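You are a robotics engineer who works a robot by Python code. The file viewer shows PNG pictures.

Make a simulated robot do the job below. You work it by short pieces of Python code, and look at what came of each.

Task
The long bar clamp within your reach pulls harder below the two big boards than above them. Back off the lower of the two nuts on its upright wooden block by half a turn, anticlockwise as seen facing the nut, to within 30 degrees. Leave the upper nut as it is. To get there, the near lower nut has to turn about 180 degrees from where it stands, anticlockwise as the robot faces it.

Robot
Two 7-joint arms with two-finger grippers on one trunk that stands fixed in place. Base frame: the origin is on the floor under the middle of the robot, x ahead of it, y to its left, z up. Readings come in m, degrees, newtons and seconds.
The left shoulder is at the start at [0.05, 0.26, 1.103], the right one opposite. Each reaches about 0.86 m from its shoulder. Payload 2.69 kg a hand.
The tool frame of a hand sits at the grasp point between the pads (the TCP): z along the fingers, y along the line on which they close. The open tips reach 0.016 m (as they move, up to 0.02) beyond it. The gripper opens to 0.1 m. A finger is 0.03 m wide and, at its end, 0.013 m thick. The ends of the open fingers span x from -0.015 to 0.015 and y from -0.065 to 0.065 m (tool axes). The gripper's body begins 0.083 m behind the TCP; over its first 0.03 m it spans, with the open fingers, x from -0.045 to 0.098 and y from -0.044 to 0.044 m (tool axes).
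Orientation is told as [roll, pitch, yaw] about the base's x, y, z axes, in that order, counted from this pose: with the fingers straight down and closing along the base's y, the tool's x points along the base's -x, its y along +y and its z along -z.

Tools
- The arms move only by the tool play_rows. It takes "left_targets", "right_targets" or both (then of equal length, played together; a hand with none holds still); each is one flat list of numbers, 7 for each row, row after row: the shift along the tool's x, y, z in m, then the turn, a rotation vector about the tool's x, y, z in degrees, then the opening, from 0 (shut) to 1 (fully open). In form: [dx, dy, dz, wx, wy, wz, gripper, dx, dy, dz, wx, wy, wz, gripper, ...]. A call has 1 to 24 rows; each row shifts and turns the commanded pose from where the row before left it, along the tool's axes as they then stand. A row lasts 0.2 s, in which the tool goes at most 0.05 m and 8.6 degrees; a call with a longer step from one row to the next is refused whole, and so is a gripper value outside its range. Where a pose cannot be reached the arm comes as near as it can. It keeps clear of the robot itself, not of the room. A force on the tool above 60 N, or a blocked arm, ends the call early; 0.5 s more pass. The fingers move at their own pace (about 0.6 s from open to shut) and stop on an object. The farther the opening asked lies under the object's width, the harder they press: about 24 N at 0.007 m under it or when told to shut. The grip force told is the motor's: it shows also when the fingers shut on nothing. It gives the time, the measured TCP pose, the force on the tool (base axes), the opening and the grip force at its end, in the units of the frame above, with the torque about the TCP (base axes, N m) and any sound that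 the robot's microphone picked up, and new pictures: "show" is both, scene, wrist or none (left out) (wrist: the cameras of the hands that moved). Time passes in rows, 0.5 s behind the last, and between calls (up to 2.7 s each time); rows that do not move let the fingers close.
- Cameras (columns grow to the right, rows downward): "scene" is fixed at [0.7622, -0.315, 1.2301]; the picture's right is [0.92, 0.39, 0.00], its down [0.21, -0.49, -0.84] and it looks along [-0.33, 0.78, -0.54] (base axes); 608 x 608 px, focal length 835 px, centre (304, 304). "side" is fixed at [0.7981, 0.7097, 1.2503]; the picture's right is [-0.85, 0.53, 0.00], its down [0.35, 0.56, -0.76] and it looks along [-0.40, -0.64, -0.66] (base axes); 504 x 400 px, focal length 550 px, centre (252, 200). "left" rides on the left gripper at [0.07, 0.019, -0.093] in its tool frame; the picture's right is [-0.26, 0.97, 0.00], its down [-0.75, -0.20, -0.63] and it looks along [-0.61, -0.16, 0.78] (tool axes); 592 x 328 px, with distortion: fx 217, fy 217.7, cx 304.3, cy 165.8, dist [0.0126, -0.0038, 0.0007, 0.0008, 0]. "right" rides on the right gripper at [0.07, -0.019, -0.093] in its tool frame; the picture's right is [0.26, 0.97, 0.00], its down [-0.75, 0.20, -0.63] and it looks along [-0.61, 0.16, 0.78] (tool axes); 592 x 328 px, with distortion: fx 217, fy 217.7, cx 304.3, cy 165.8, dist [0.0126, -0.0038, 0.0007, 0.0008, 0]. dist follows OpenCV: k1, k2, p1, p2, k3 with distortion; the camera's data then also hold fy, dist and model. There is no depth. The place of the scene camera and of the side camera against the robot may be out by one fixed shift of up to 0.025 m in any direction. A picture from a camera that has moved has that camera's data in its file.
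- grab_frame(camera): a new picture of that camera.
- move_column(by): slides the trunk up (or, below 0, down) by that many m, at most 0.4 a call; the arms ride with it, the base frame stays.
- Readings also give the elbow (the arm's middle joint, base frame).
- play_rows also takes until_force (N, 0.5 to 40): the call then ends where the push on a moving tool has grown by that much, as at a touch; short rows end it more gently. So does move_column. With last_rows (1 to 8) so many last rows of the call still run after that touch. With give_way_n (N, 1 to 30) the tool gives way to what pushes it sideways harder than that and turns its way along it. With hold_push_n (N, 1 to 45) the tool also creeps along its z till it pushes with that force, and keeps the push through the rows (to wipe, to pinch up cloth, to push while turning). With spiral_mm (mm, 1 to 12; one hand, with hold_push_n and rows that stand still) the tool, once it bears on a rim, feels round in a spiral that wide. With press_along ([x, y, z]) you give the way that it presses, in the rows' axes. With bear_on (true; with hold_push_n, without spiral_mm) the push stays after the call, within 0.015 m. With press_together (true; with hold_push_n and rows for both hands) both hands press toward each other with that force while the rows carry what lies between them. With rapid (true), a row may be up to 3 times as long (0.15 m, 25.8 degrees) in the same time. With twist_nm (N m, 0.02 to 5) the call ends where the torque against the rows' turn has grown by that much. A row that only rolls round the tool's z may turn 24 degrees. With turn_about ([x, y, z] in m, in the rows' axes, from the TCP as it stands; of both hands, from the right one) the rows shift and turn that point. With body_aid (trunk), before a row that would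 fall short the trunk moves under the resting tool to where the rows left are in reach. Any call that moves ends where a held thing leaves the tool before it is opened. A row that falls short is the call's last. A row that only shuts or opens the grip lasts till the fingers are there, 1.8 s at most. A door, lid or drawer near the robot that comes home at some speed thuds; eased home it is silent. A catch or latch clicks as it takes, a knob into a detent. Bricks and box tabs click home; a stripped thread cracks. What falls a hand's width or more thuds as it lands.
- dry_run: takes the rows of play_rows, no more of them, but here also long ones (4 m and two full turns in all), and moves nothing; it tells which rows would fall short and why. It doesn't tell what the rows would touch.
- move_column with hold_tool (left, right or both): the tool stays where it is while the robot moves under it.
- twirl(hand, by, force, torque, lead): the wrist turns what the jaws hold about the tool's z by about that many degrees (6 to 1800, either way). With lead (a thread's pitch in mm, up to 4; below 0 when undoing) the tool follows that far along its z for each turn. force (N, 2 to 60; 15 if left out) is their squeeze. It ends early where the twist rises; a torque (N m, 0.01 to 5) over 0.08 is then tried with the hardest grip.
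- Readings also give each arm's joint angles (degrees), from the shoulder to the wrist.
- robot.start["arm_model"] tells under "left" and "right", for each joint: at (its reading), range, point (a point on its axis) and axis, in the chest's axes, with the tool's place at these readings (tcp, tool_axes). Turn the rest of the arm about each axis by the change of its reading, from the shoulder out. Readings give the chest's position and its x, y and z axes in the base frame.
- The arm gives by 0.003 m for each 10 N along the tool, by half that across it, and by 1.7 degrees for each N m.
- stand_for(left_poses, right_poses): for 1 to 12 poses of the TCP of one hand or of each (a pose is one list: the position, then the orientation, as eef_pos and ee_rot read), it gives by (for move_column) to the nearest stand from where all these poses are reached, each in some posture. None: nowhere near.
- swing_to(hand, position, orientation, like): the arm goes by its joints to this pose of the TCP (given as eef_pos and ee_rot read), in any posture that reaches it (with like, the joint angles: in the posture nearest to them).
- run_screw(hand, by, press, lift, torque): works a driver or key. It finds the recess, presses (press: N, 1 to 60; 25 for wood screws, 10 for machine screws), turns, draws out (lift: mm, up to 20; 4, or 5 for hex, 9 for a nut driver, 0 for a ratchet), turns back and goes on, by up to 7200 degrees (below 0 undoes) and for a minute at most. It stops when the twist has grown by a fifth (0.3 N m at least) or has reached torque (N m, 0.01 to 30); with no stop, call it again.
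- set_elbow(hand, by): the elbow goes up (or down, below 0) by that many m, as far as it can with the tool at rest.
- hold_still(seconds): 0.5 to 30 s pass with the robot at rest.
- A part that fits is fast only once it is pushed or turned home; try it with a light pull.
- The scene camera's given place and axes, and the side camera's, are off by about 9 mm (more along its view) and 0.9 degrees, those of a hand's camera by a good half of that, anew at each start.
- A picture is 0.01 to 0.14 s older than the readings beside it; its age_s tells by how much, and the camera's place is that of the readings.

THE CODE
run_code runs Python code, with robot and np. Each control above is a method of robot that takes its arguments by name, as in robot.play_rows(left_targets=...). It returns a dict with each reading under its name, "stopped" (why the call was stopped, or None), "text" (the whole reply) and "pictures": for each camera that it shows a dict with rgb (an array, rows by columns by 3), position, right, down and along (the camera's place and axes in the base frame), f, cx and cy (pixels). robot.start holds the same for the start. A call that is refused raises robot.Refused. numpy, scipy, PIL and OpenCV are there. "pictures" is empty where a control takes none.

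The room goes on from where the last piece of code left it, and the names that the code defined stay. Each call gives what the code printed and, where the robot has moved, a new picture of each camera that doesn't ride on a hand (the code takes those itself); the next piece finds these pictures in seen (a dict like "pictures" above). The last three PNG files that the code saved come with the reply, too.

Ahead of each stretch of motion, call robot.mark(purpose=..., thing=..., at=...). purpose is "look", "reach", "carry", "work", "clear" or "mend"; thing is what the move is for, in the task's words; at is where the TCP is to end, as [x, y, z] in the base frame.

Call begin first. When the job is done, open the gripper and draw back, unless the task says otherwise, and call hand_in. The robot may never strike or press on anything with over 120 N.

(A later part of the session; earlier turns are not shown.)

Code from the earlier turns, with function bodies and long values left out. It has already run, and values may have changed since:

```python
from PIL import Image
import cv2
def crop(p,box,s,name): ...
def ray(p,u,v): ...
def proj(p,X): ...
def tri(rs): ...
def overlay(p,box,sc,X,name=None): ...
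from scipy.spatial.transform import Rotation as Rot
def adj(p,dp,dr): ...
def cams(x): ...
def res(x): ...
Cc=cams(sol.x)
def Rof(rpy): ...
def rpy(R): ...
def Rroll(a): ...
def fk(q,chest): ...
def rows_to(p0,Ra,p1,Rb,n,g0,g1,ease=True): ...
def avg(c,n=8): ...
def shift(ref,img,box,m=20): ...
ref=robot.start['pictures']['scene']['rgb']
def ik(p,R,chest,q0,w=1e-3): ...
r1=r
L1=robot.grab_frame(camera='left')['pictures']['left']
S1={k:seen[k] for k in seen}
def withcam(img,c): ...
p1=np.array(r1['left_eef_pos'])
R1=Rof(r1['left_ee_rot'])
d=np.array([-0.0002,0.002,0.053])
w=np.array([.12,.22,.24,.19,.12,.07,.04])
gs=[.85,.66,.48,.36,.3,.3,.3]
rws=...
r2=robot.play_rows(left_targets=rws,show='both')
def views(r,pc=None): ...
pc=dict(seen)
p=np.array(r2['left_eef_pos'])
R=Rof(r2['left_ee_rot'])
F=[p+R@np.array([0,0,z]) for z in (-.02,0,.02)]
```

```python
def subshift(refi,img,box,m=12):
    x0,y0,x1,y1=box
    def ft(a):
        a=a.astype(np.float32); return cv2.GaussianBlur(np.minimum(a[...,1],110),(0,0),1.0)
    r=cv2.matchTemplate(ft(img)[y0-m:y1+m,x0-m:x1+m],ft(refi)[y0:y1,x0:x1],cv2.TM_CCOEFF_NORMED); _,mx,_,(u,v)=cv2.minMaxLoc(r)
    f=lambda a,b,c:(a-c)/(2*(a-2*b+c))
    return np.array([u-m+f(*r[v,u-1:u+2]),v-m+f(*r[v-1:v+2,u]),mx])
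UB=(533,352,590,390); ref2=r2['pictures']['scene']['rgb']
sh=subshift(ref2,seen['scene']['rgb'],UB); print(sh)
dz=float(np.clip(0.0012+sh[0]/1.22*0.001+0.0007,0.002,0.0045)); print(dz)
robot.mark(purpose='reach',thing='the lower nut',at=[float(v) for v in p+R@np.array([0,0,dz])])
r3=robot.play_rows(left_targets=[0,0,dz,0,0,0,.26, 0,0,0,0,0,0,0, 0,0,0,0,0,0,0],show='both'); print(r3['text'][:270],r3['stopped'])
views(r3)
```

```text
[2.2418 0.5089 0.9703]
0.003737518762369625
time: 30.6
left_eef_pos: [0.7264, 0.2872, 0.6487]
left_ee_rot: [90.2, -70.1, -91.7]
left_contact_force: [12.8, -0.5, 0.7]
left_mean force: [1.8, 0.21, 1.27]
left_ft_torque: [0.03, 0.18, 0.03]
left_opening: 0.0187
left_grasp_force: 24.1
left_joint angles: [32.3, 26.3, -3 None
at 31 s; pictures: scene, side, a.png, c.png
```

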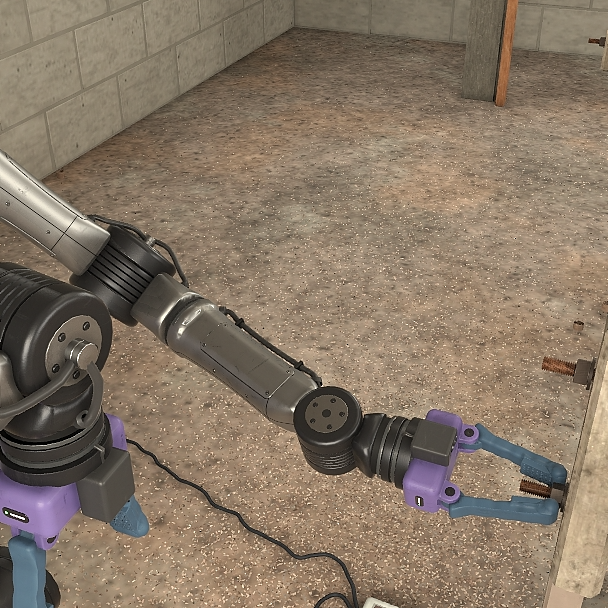

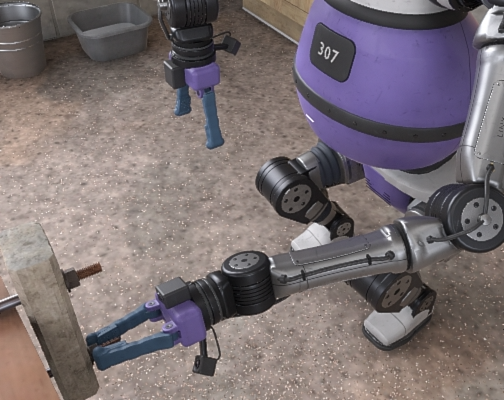

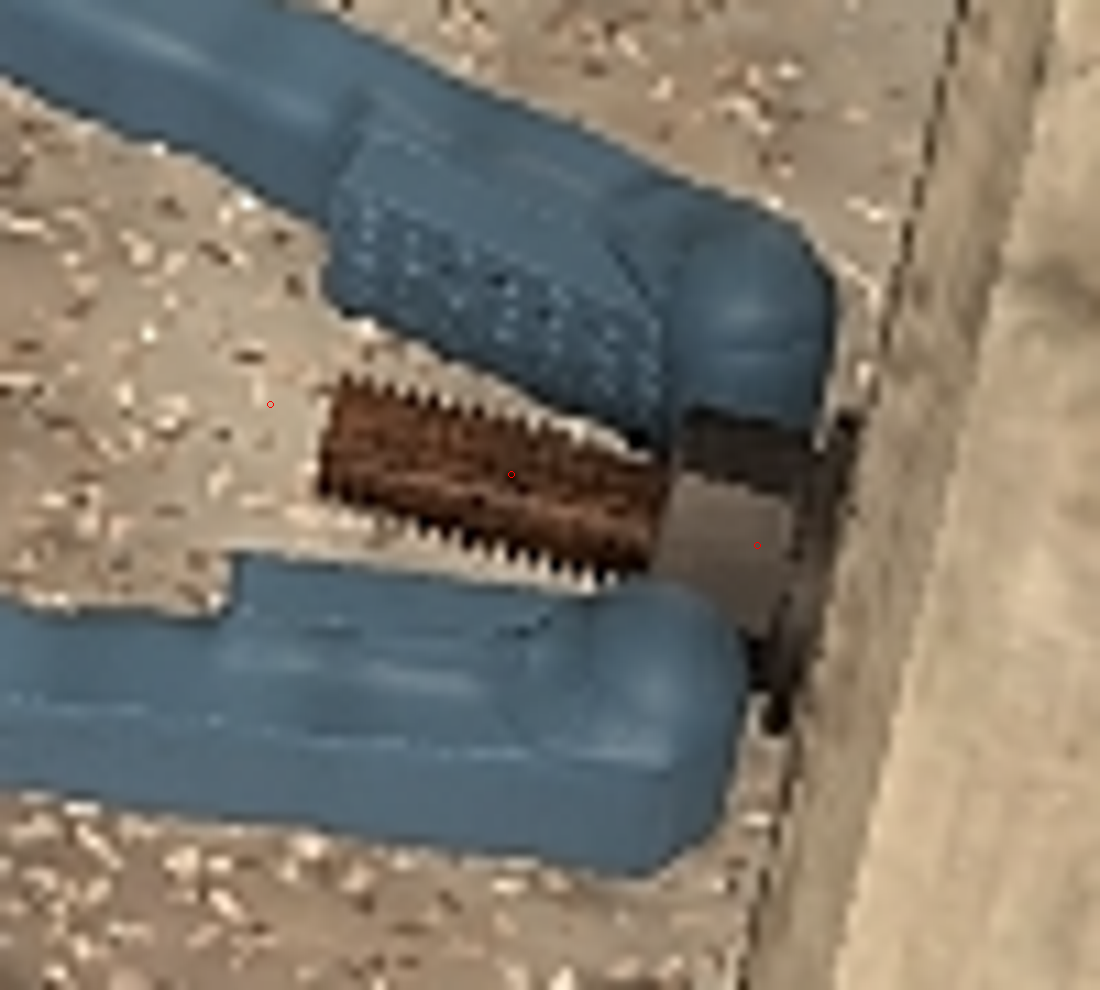

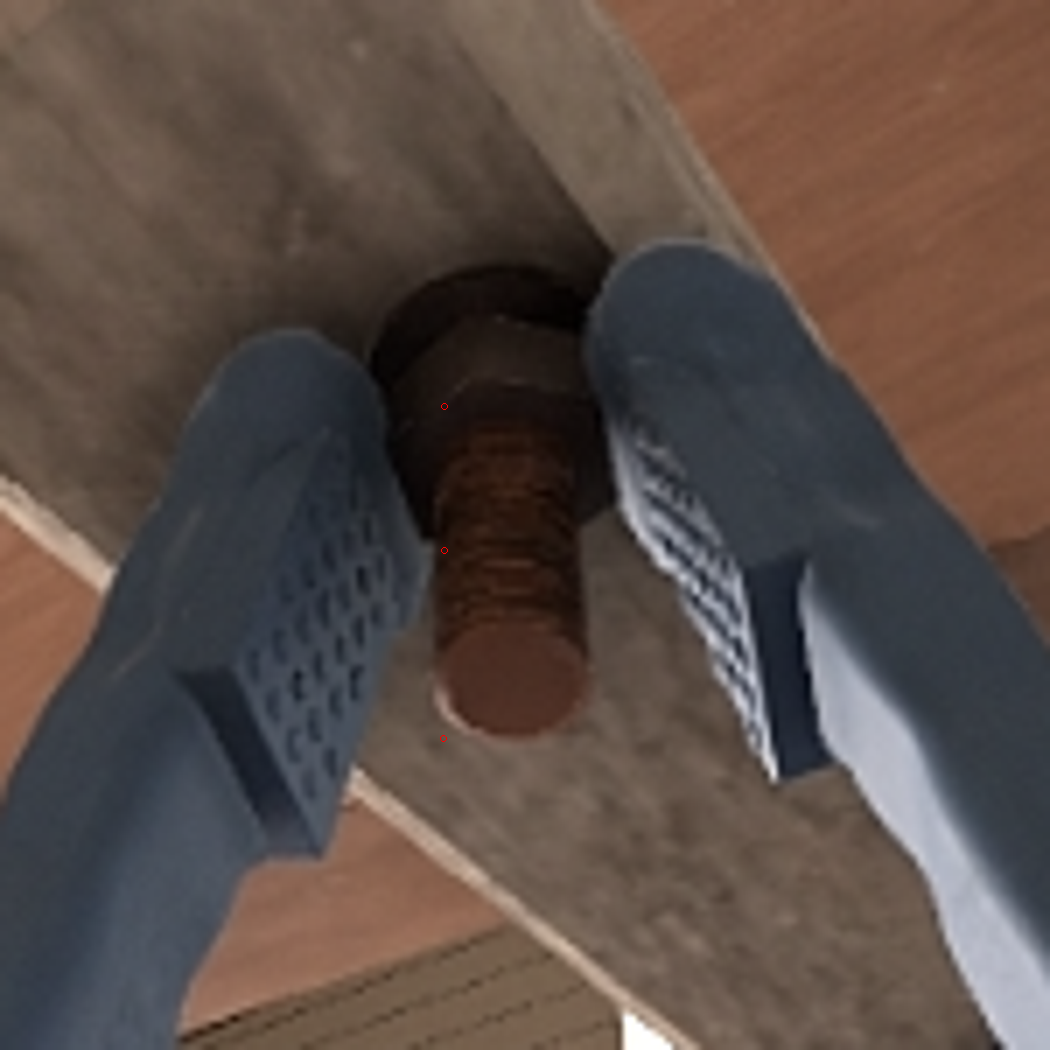

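```python
robot.mark(purpose='work',thing='the lower nut',at=[0.729,0.287,0.6485])
rws=[]
for i,a in enumerate([6,12,12,12,12,12,12,12]): rws+=[0,0,0.0012 if i==0 else 0,0,0,-a,0]
r4=robot.play_rows(left_targets=rws,twist_nm=1.5,show='both'); print(r4['text'][:330],r4['stopped'])
print(subshift(ref2,r3['pictures']['scene']['rgb'],UB),subshift(ref2,r4['pictures']['scene']['rgb'],UB))
views(r4)
```

```text
time: 33.7
left_eef_pos: [0.7296, 0.2868, 0.6487]
left_ee_rot: [-89.9, -19.9, 88.7]
left_contact_force: [13.6, 0.6, 0.3]
left_ft_torque: [0.06, 0.09, 0.04]
left_opening: 0.0194
left_grasp_force: 24.4
left_joint angles: [25.5, 12.2, -13.4, 66.9, 107.0, 6.0, -20.3]
left_elbow: [0.2066, 0.3278, 0.6702]
right_eef_pos: [0.4451, 0.005 None
[3.9977 1.2358 0.9811] [10.0437  2.6717  0.9697]
at 34 s; pictures: scene, side, a.png, c.png
```

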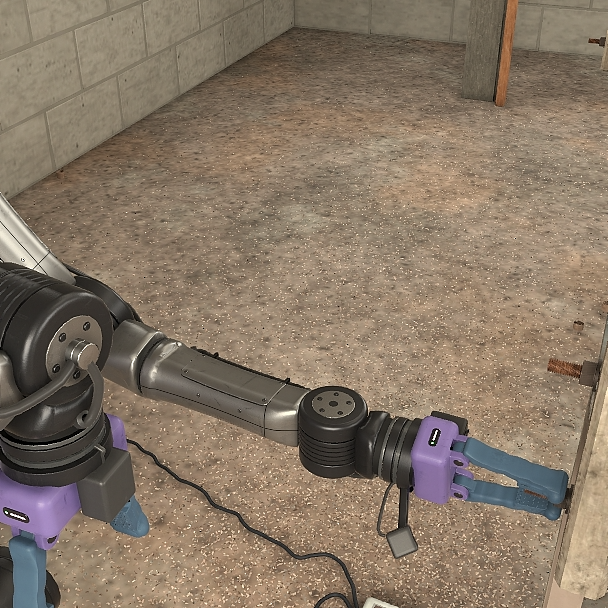

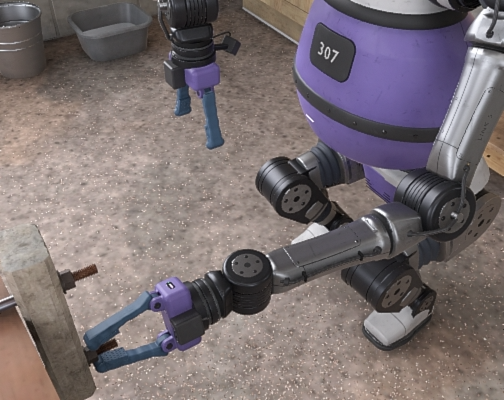

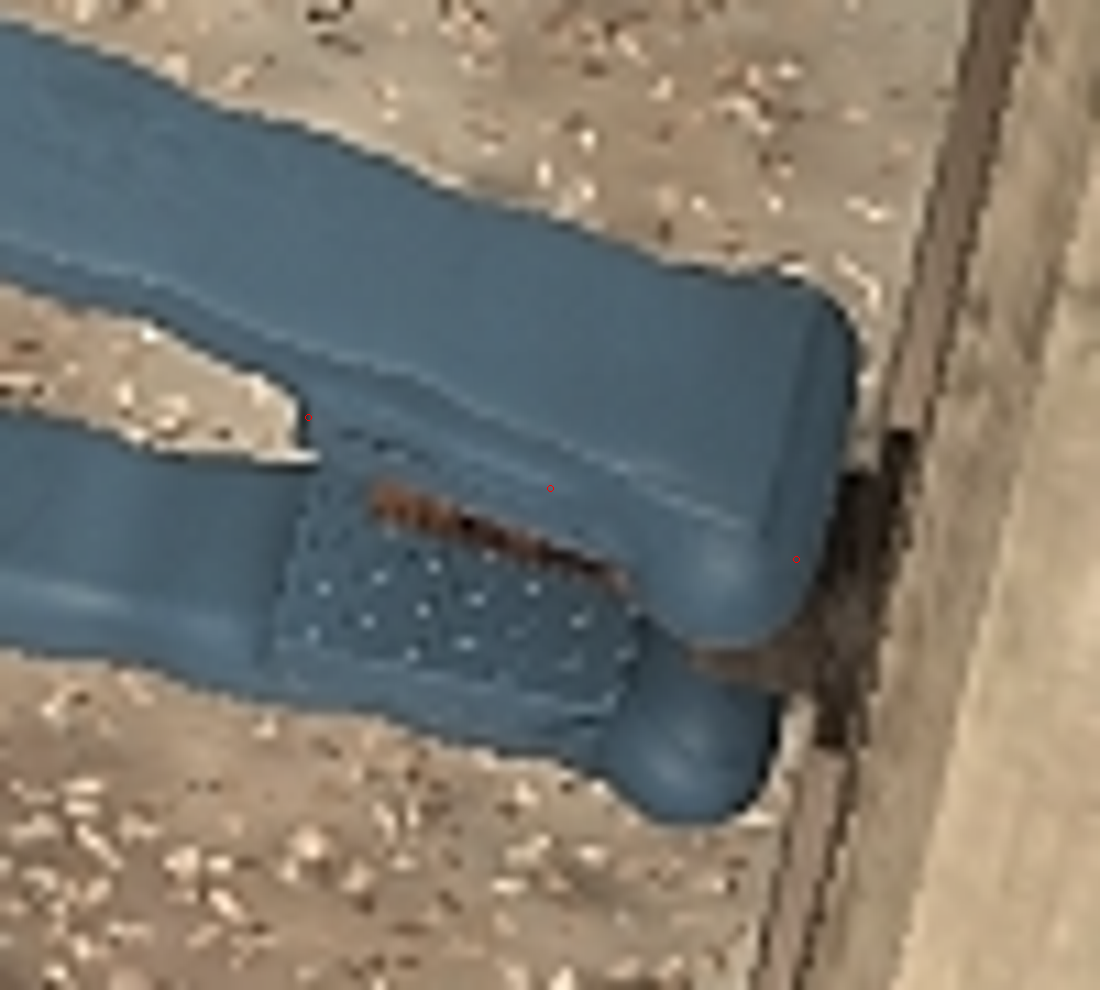

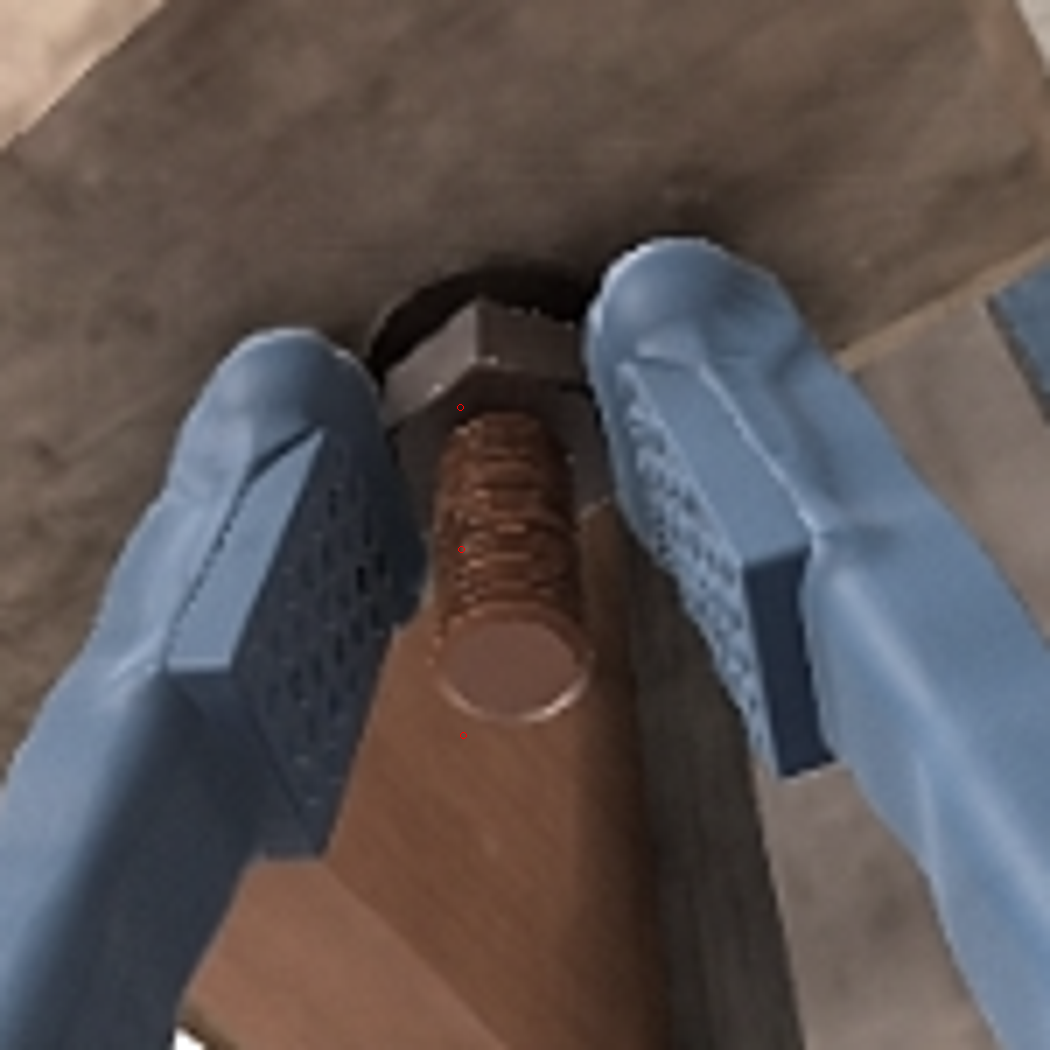

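```python
robot.mark(purpose='work',thing='the lower nut',at=[0.731,0.287,0.6485])
rws=[]
for i,a in enumerate([9,13,13,13,13,13,12,7]): rws+=[0,0,0.0016 if i==0 else 0.0,0,0,-a,0]
rws[5]=-8; rws[-2]=-8; rws[-5]=0.001
r5=robot.play_rows(left_targets=rws,twist_nm=1.5,show='both'); print(r5['text'][:330],r5['stopped'])
print(subshift(ref2,r5['pictures']['scene']['rgb'],UB,17))
print(Rot.from_matrix(Rof(r3['left_ee_rot']).T@Rof(r4['left_ee_rot'])).as_rotvec(degrees=True),Rot.from_matrix(Rof(r4['left_ee_rot']).T@Rof(r5['left_ee_rot'])).as_rotvec(degrees=True))
views(r5)
```

```text
time: 36.0
left_eef_pos: [0.7249, 0.2871, 0.6477]
left_ee_rot: [-90.0, 17.3, 88.2]
left_contact_force: [2.9, 0.4, 0.5]
left_ft_torque: [0.04, 0.15, 0.0]
left_opening: 0.0119
left_grasp_force: 24.4
left_joint angles: [23.9, 9.7, -8.7, 68.2, 120.6, 2.8, -0.9]
left_elbow: [0.1979, 0.3143, 0.6608]
right_eef_pos: [0.4449, 0.0048, 0.7 stopped in row 5 (left hand): the force on the tool passed its limit at 73 N (the readings are from after the stop); the commanded pose is now the measured one
[12.3602  3.956   0.9605]
[ -0.3238   0.0472 -89.9997] [  0.108    0.5412 -37.1993]
at 36 s; hardest force stop 73 N; pictures: scene, side, a.png, c.png
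```

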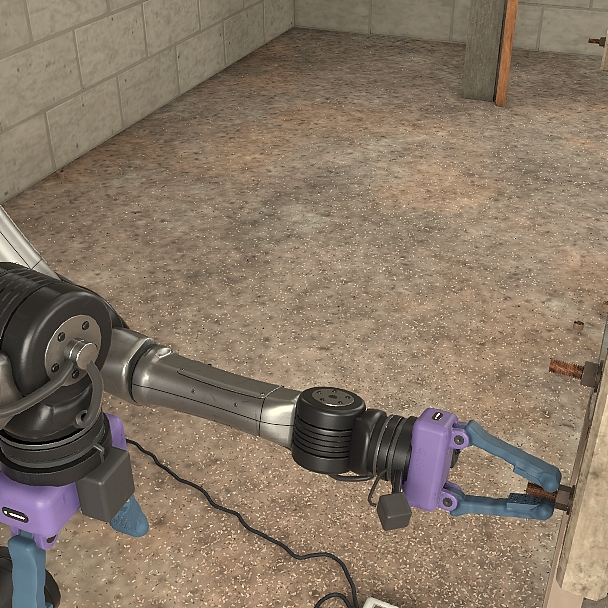

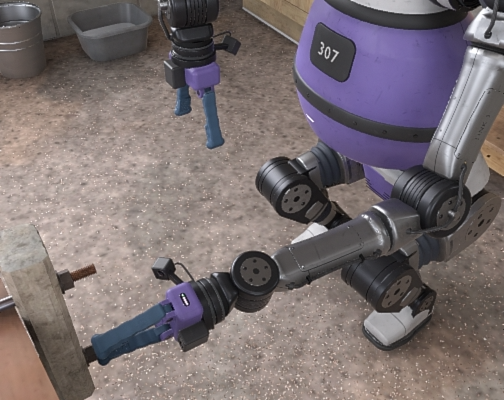

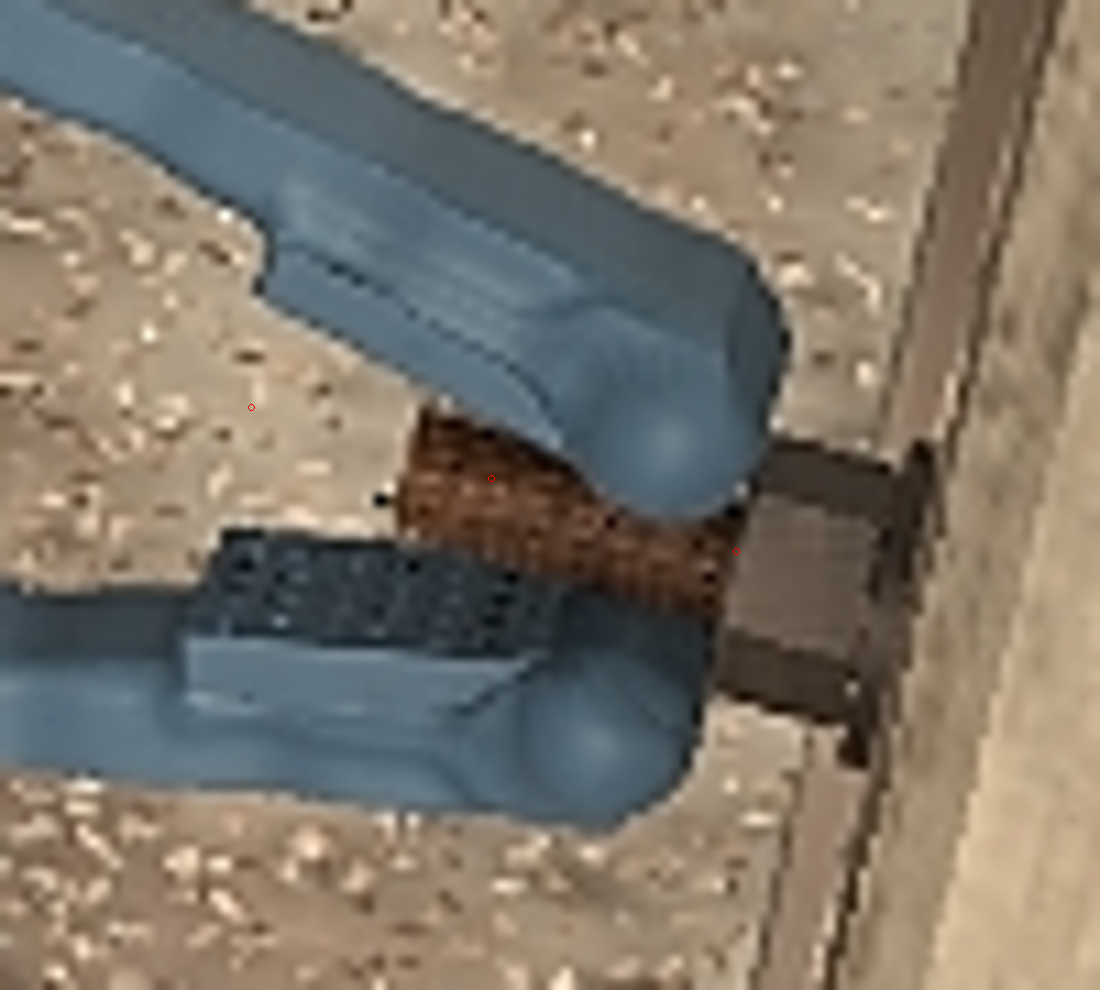

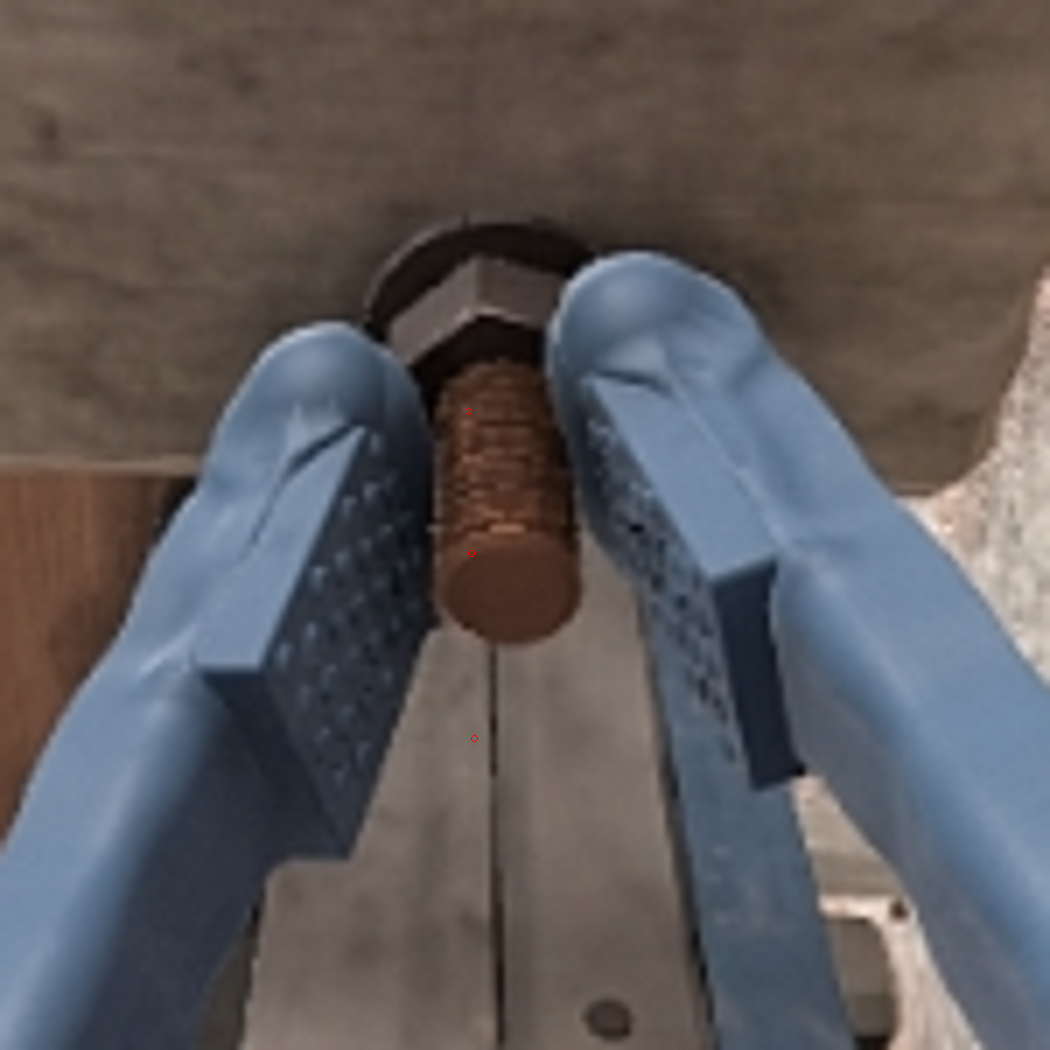

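```python
print(subshift(ref2,seen['scene']['rgb'],UB,17))
S5=dict(seen)
p5=np.array(r5['left_eef_pos']); R5=Rof(r5['left_ee_rot'])
tgt=np.array([p5[0]+0.011,0.2866,0.6486]); d=R5.T@(tgt-p5)
robot.mark(purpose='mend',thing='the lower nut',at=[float(v) for v in tgt])
rws=[0,0,0,0,0,0,.3]
for wi in (.4,.4,.2): rws+=[float(v) for v in d*wi]+[0,0,2*wi,.3]
r6=robot.play_rows(left_targets=rws,show='both'); print(r6['text'][:270],r6['stopped'])
ref5=r5['pictures']['scene']['rgb']; UB5=(545,355,598,392)
print(subshift(ref5,r6['pictures']['scene']['rgb'],UB5,9))
views(r6)
```

```text
[12.3878  4.0057  0.9626]
time: 38.9
left_eef_pos: [0.7366, 0.2866, 0.6489]
left_ee_rot: [-89.9, 15.3, 88.3]
left_contact_force: [-0.1, 0.9, 0.3]
left_ft_torque: [0.02, -0.01, 0.01]
left_opening: 0.0302
left_grasp_force: 0.0
left_joint angles: [25.9, 7.7, -6.2, 64.8, 117.5, 0.6, -2.4]
left_elbow None
[-0.0351  0.1838  0.9896]
at 39 s; pictures: scene, side, a.png, c.png
```

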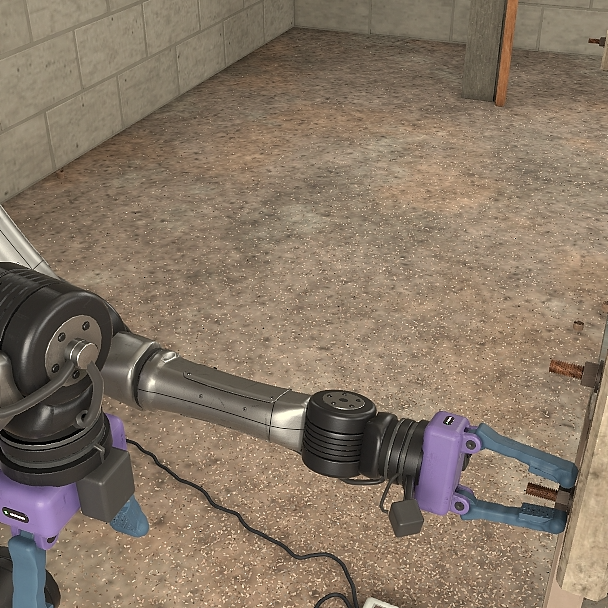

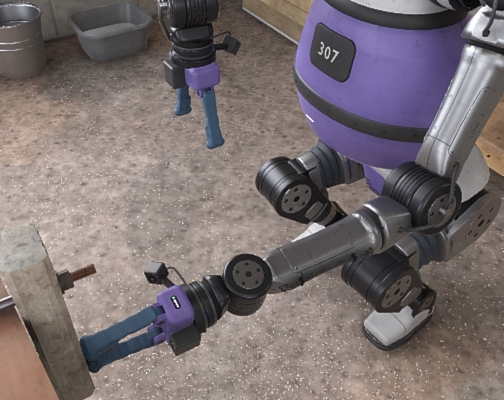

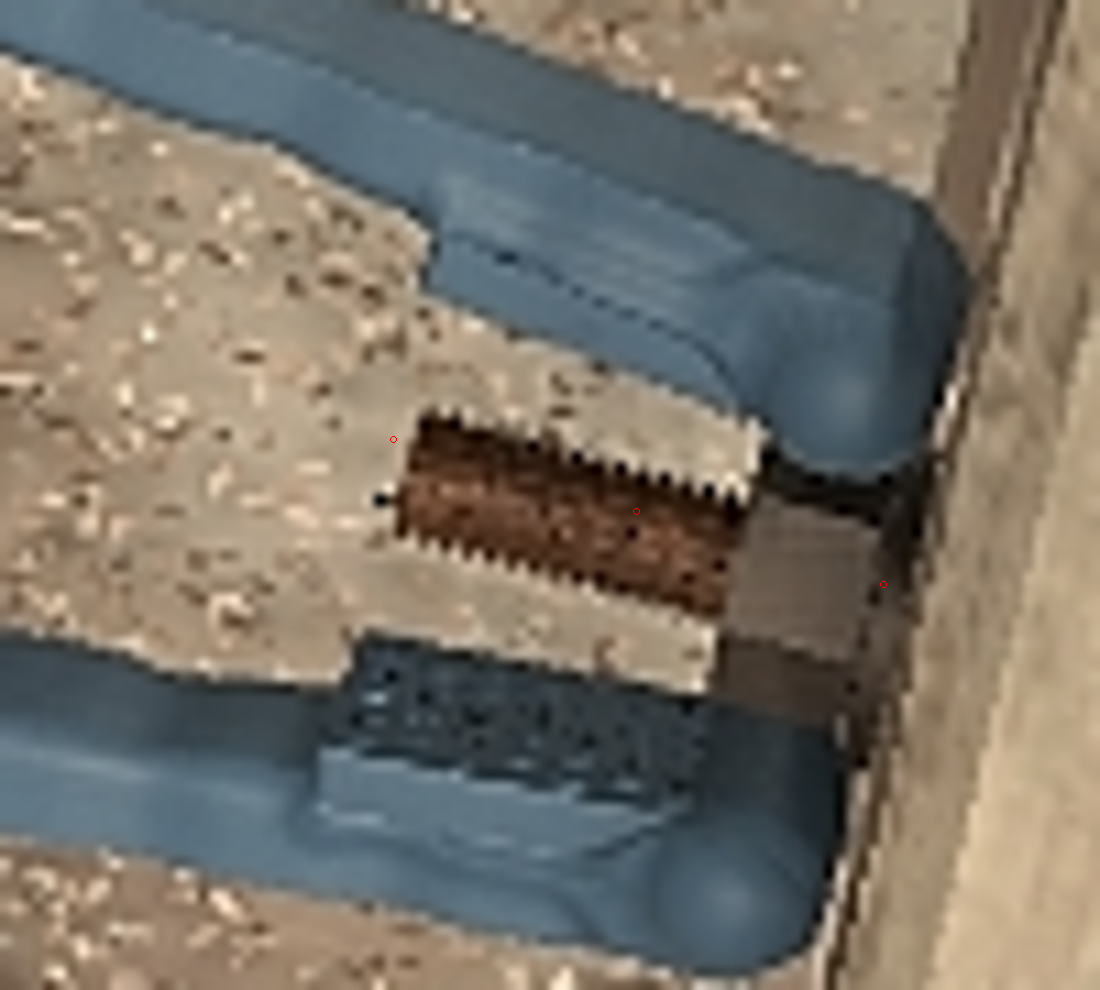

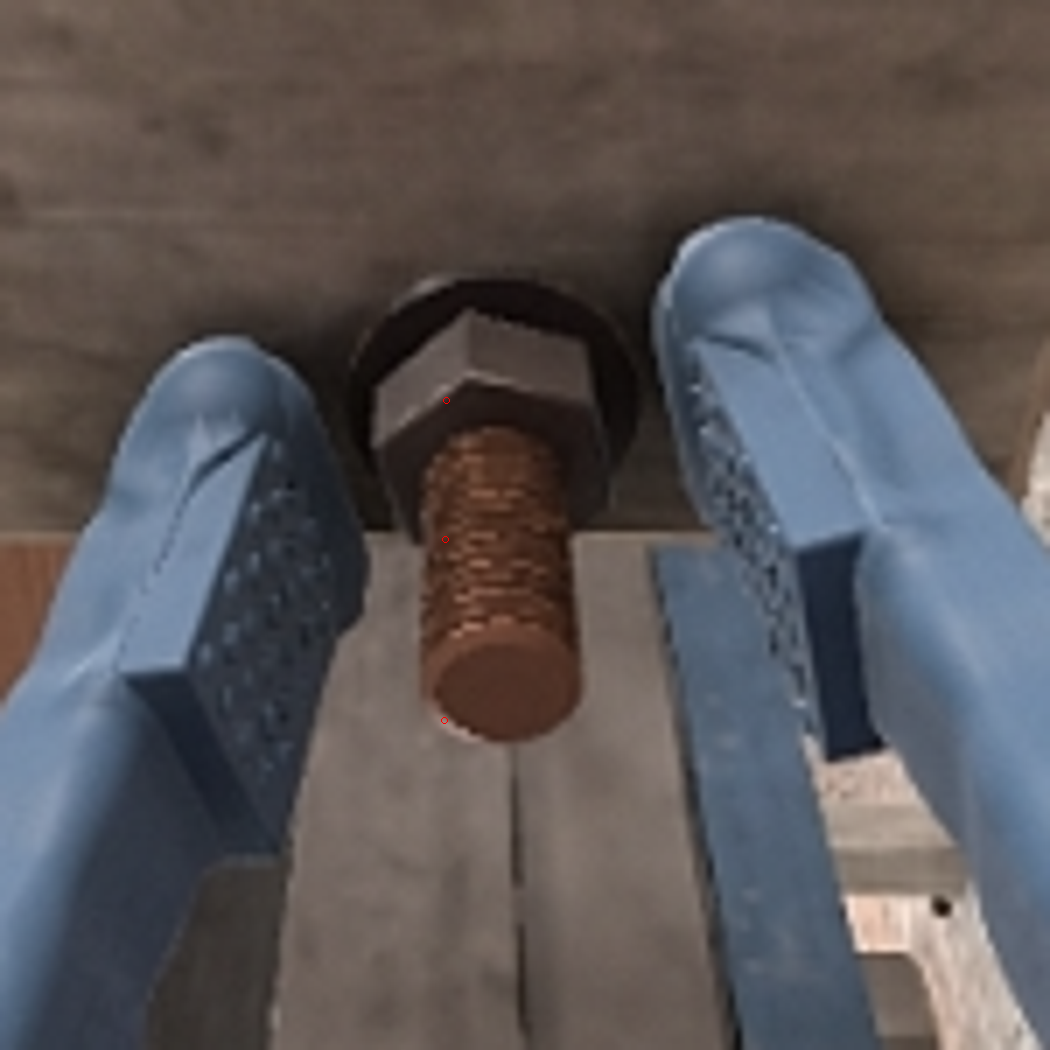

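```python
robot.mark(purpose='mend',thing='the lower nut',at=[0.736,0.2866,0.6499])
r7=robot.play_rows(left_targets=[0.0003,-0.001,-0.0005,0,0,0,.26, 0,0,0,0,0,0,0],show='wrist'); print(r7['text'][:230],r7['stopped'])
if r7['stopped'] is None and 0.017<r7['left_opening']<0.0202 and np.linalg.norm(r7['left_contact_force'])<20:
    robot.mark(purpose='work',thing='the lower nut',at=[0.736,0.2866,0.6499])
    rws=[]
    for a in [5,8,8,8,8,8,8,4]: rws+=[0,0,0,0,0,-a,0]
    r8=robot.play_rows(left_targets=rws,twist_nm=1.5,show='both'); print(r8['text'][:270],r8['stopped'])
    print(Rot.from_matrix(Rof(r7['left_ee_rot']).T@Rof(r8['left_ee_rot'])).as_rotvec(degrees=True))
    views(r8)
crop(r7['pictures']['left'],(240,85,390,235),7,'b.png')
```

```text
time: 40.5
left_eef_pos: [0.7363, 0.2858, 0.6477]
left_ee_rot: [-89.8, 15.4, 88.3]
left_contact_force: [-14.9, 0.6, 2.3]
left_ft_torque: [-0.01, -0.02, -0.03]
left_opening: 0.0189
left_grasp_force: 23.9
left_joint angles: [25.9, 8 None
time: 42.7
left_eef_pos: [0.7331, 0.2855, 0.6483]
left_ee_rot: [-89.1, 72.2, 89.0]
left_contact_force: [-5.8, -0.9, 0.9]
left_ft_torque: [0.01, -0.04, -0.03]
left_opening: 0.0194
left_grasp_force: 23.6
left_joint angles: [25.7, 7.9, -6.5, 65.4, 143.8, 1.0, 28.3]
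left_el None
[ -0.1368   0.0187 -56.8015]
at 43 s; pictures: scene, side, a.png, c.png, b.png
```

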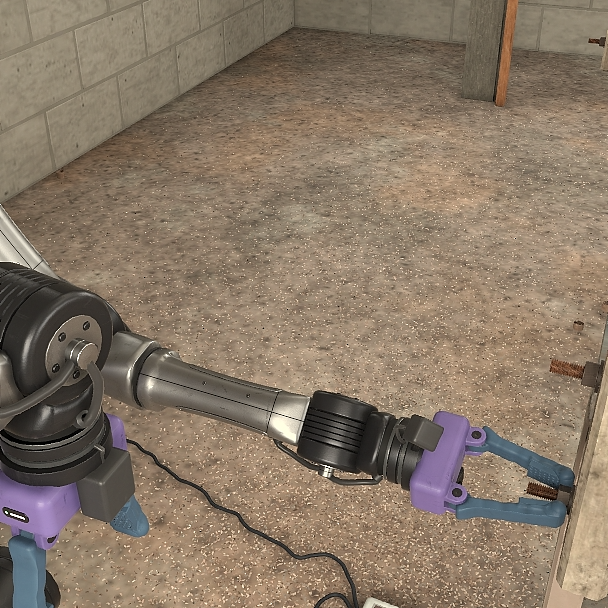

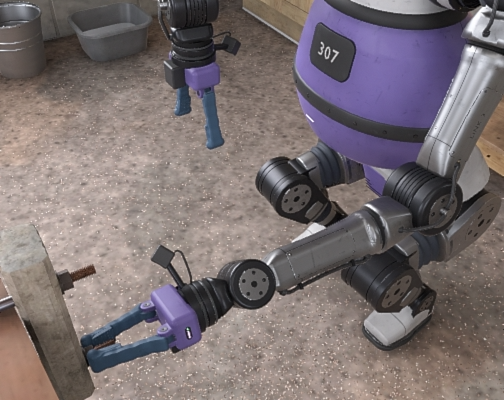

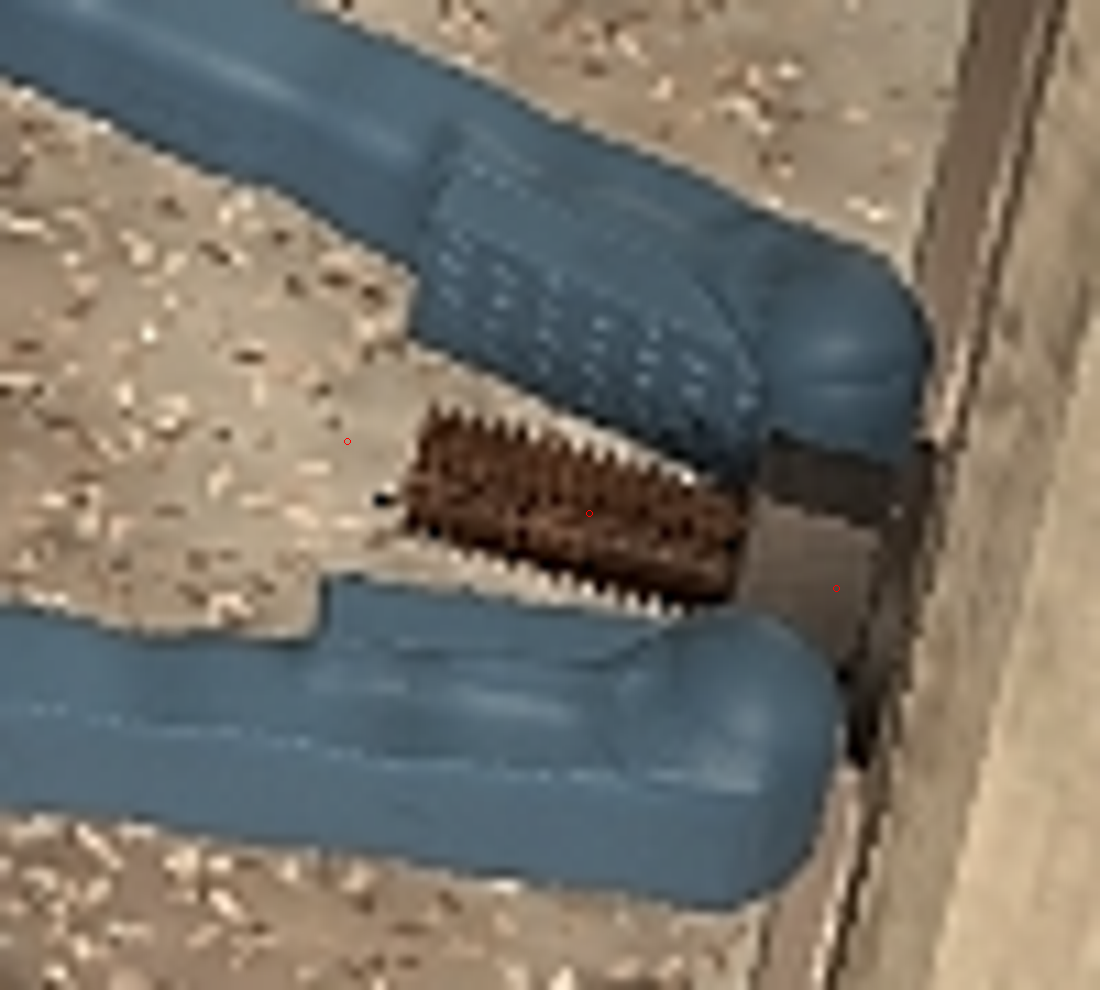

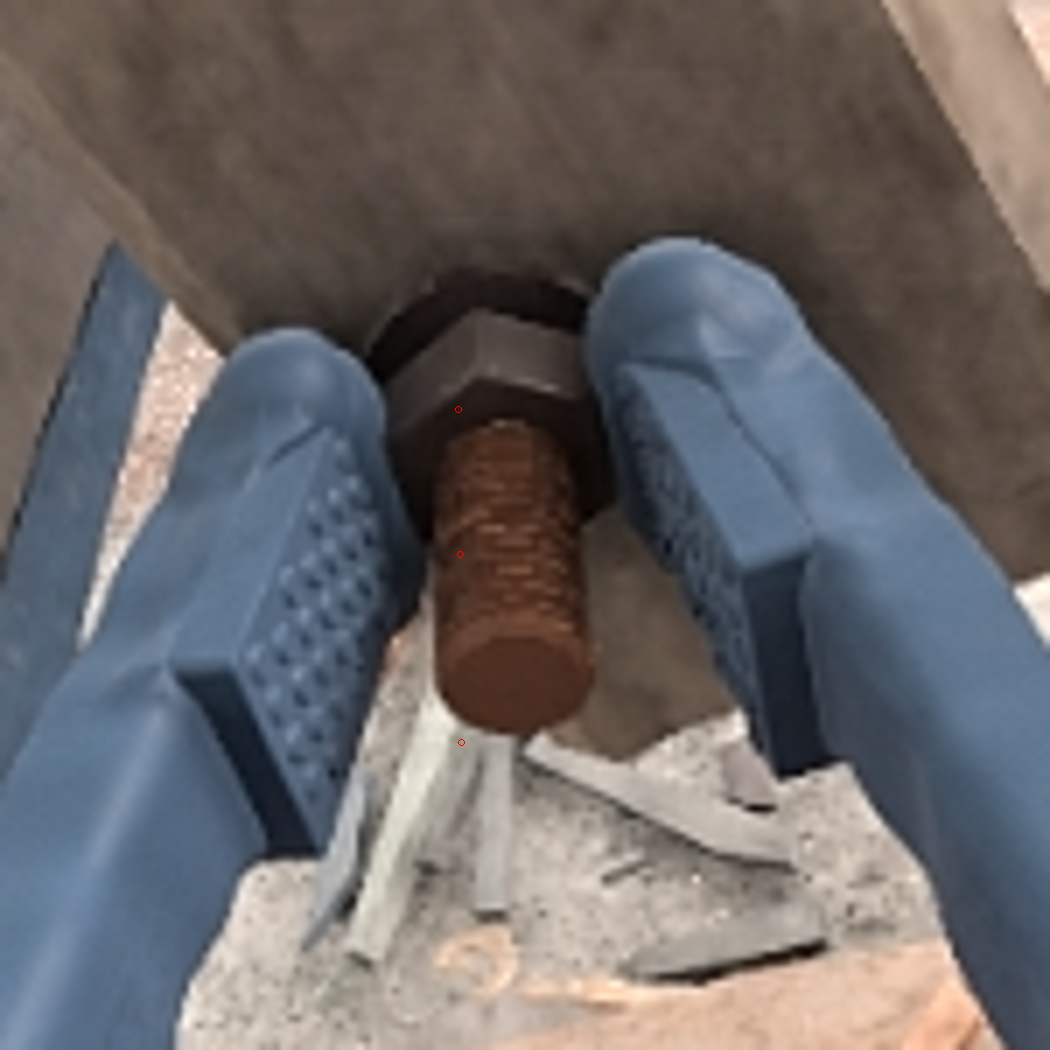

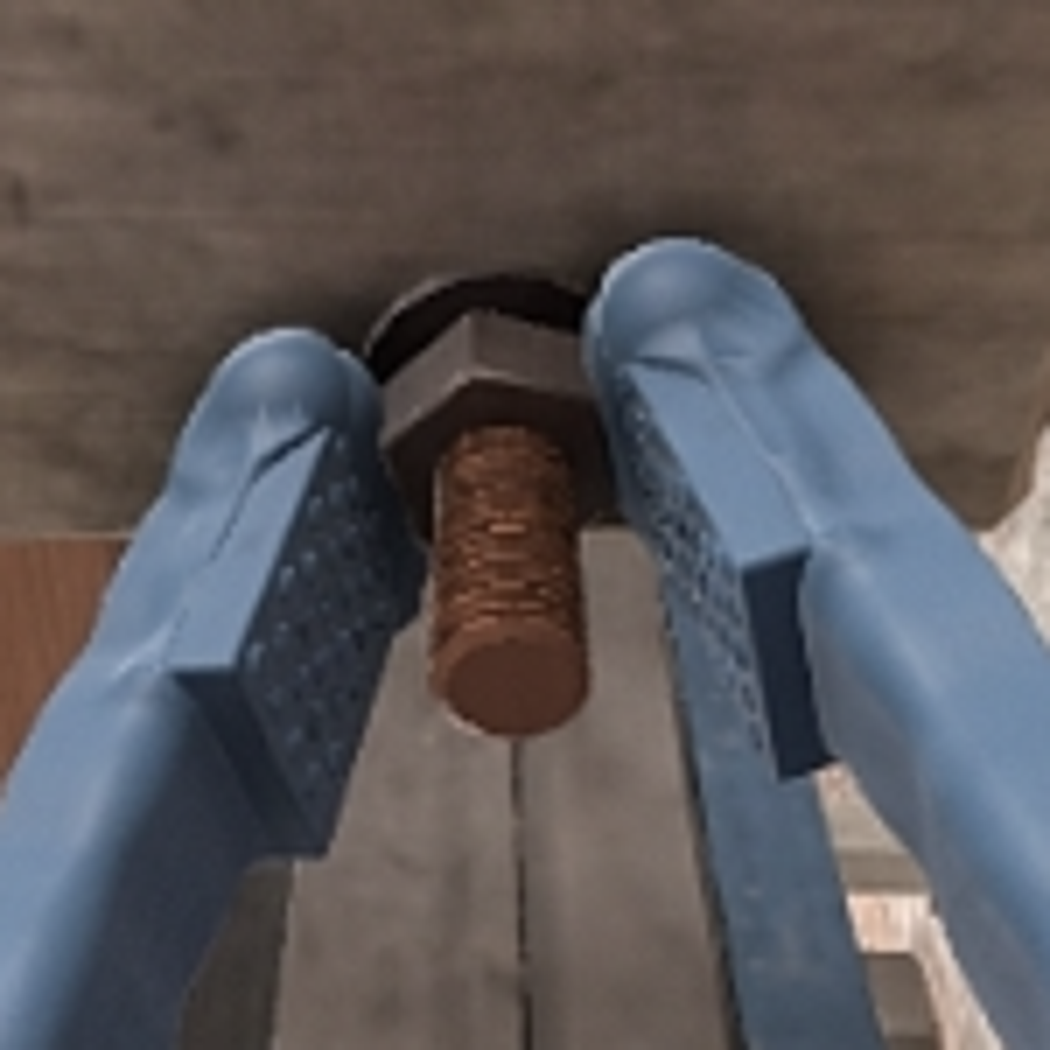

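```python
robot.mark(purpose='clear',thing='the lower nut',at=[0.616,0.289,0.648])
rws=[0,0,0,0,0,0,.34]
for dz,g in zip([.008,.018,.028,.03,.024,.012],[.45,.6,.8,1,1,1]): rws+=[0,0,-dz,0,0,0,g]
r9=robot.play_rows(left_targets=rws,show='both'); print(r9['text'][:230],r9['stopped'])
sc1=avg('scene',4)
print(subshift(ref5,sc1['rgb'],UB5,9))
def cr(a,box,s=10): return np.array(Image.fromarray(a).crop(box).resize(((box[2]-box[0])*s,(box[3]-box[1])*s),Image.BICUBIC))
top=np.hstack([cr(ref,(510,340,580,390)),cr(sc1['rgb'],(538,348,608,398))])
bot=np.hstack([cr(ref,(488,460,558,510)),cr(sc1['rgb'],(517,468,587,518))])
Image.fromarray(np.vstack([top,bot])).save('a.png')
def nrm(a): a=a.astype(float); return np.clip(a*110/np.median(a[150:300,250:450]),0,255).astype(np.uint8)
ims=[nrm(cr(r_['pictures']['left']['rgb'],(287,118,337,165),14)) for r_ in (r3,r4,r7,r8)]
Image.fromarray(np.vstack([np.hstack(ims[:2]),np.hstack(ims[2:])])).save('b.png')
Image.fromarray(r9['pictures']['left']['rgb']).resize((1776,984),Image.BICUBIC).save('c.png')
```

```text
time: 45.2
left_eef_pos: [0.6158, 0.2897, 0.651]
left_ee_rot: [-88.9, 72.3, 89.2]
left_contact_force: [0.9, -1.5, 0.0]
left_ft_torque: [0.05, -0.02, 0.0]
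left_opening: 0.0995
left_grasp_force: 0.1
left_joint angles: [4.5, 15.8, -9 None
[0.5261 0.2218 0.964 ]
at 45 s; pictures: scene, side, a.png, b.png, c.png
```

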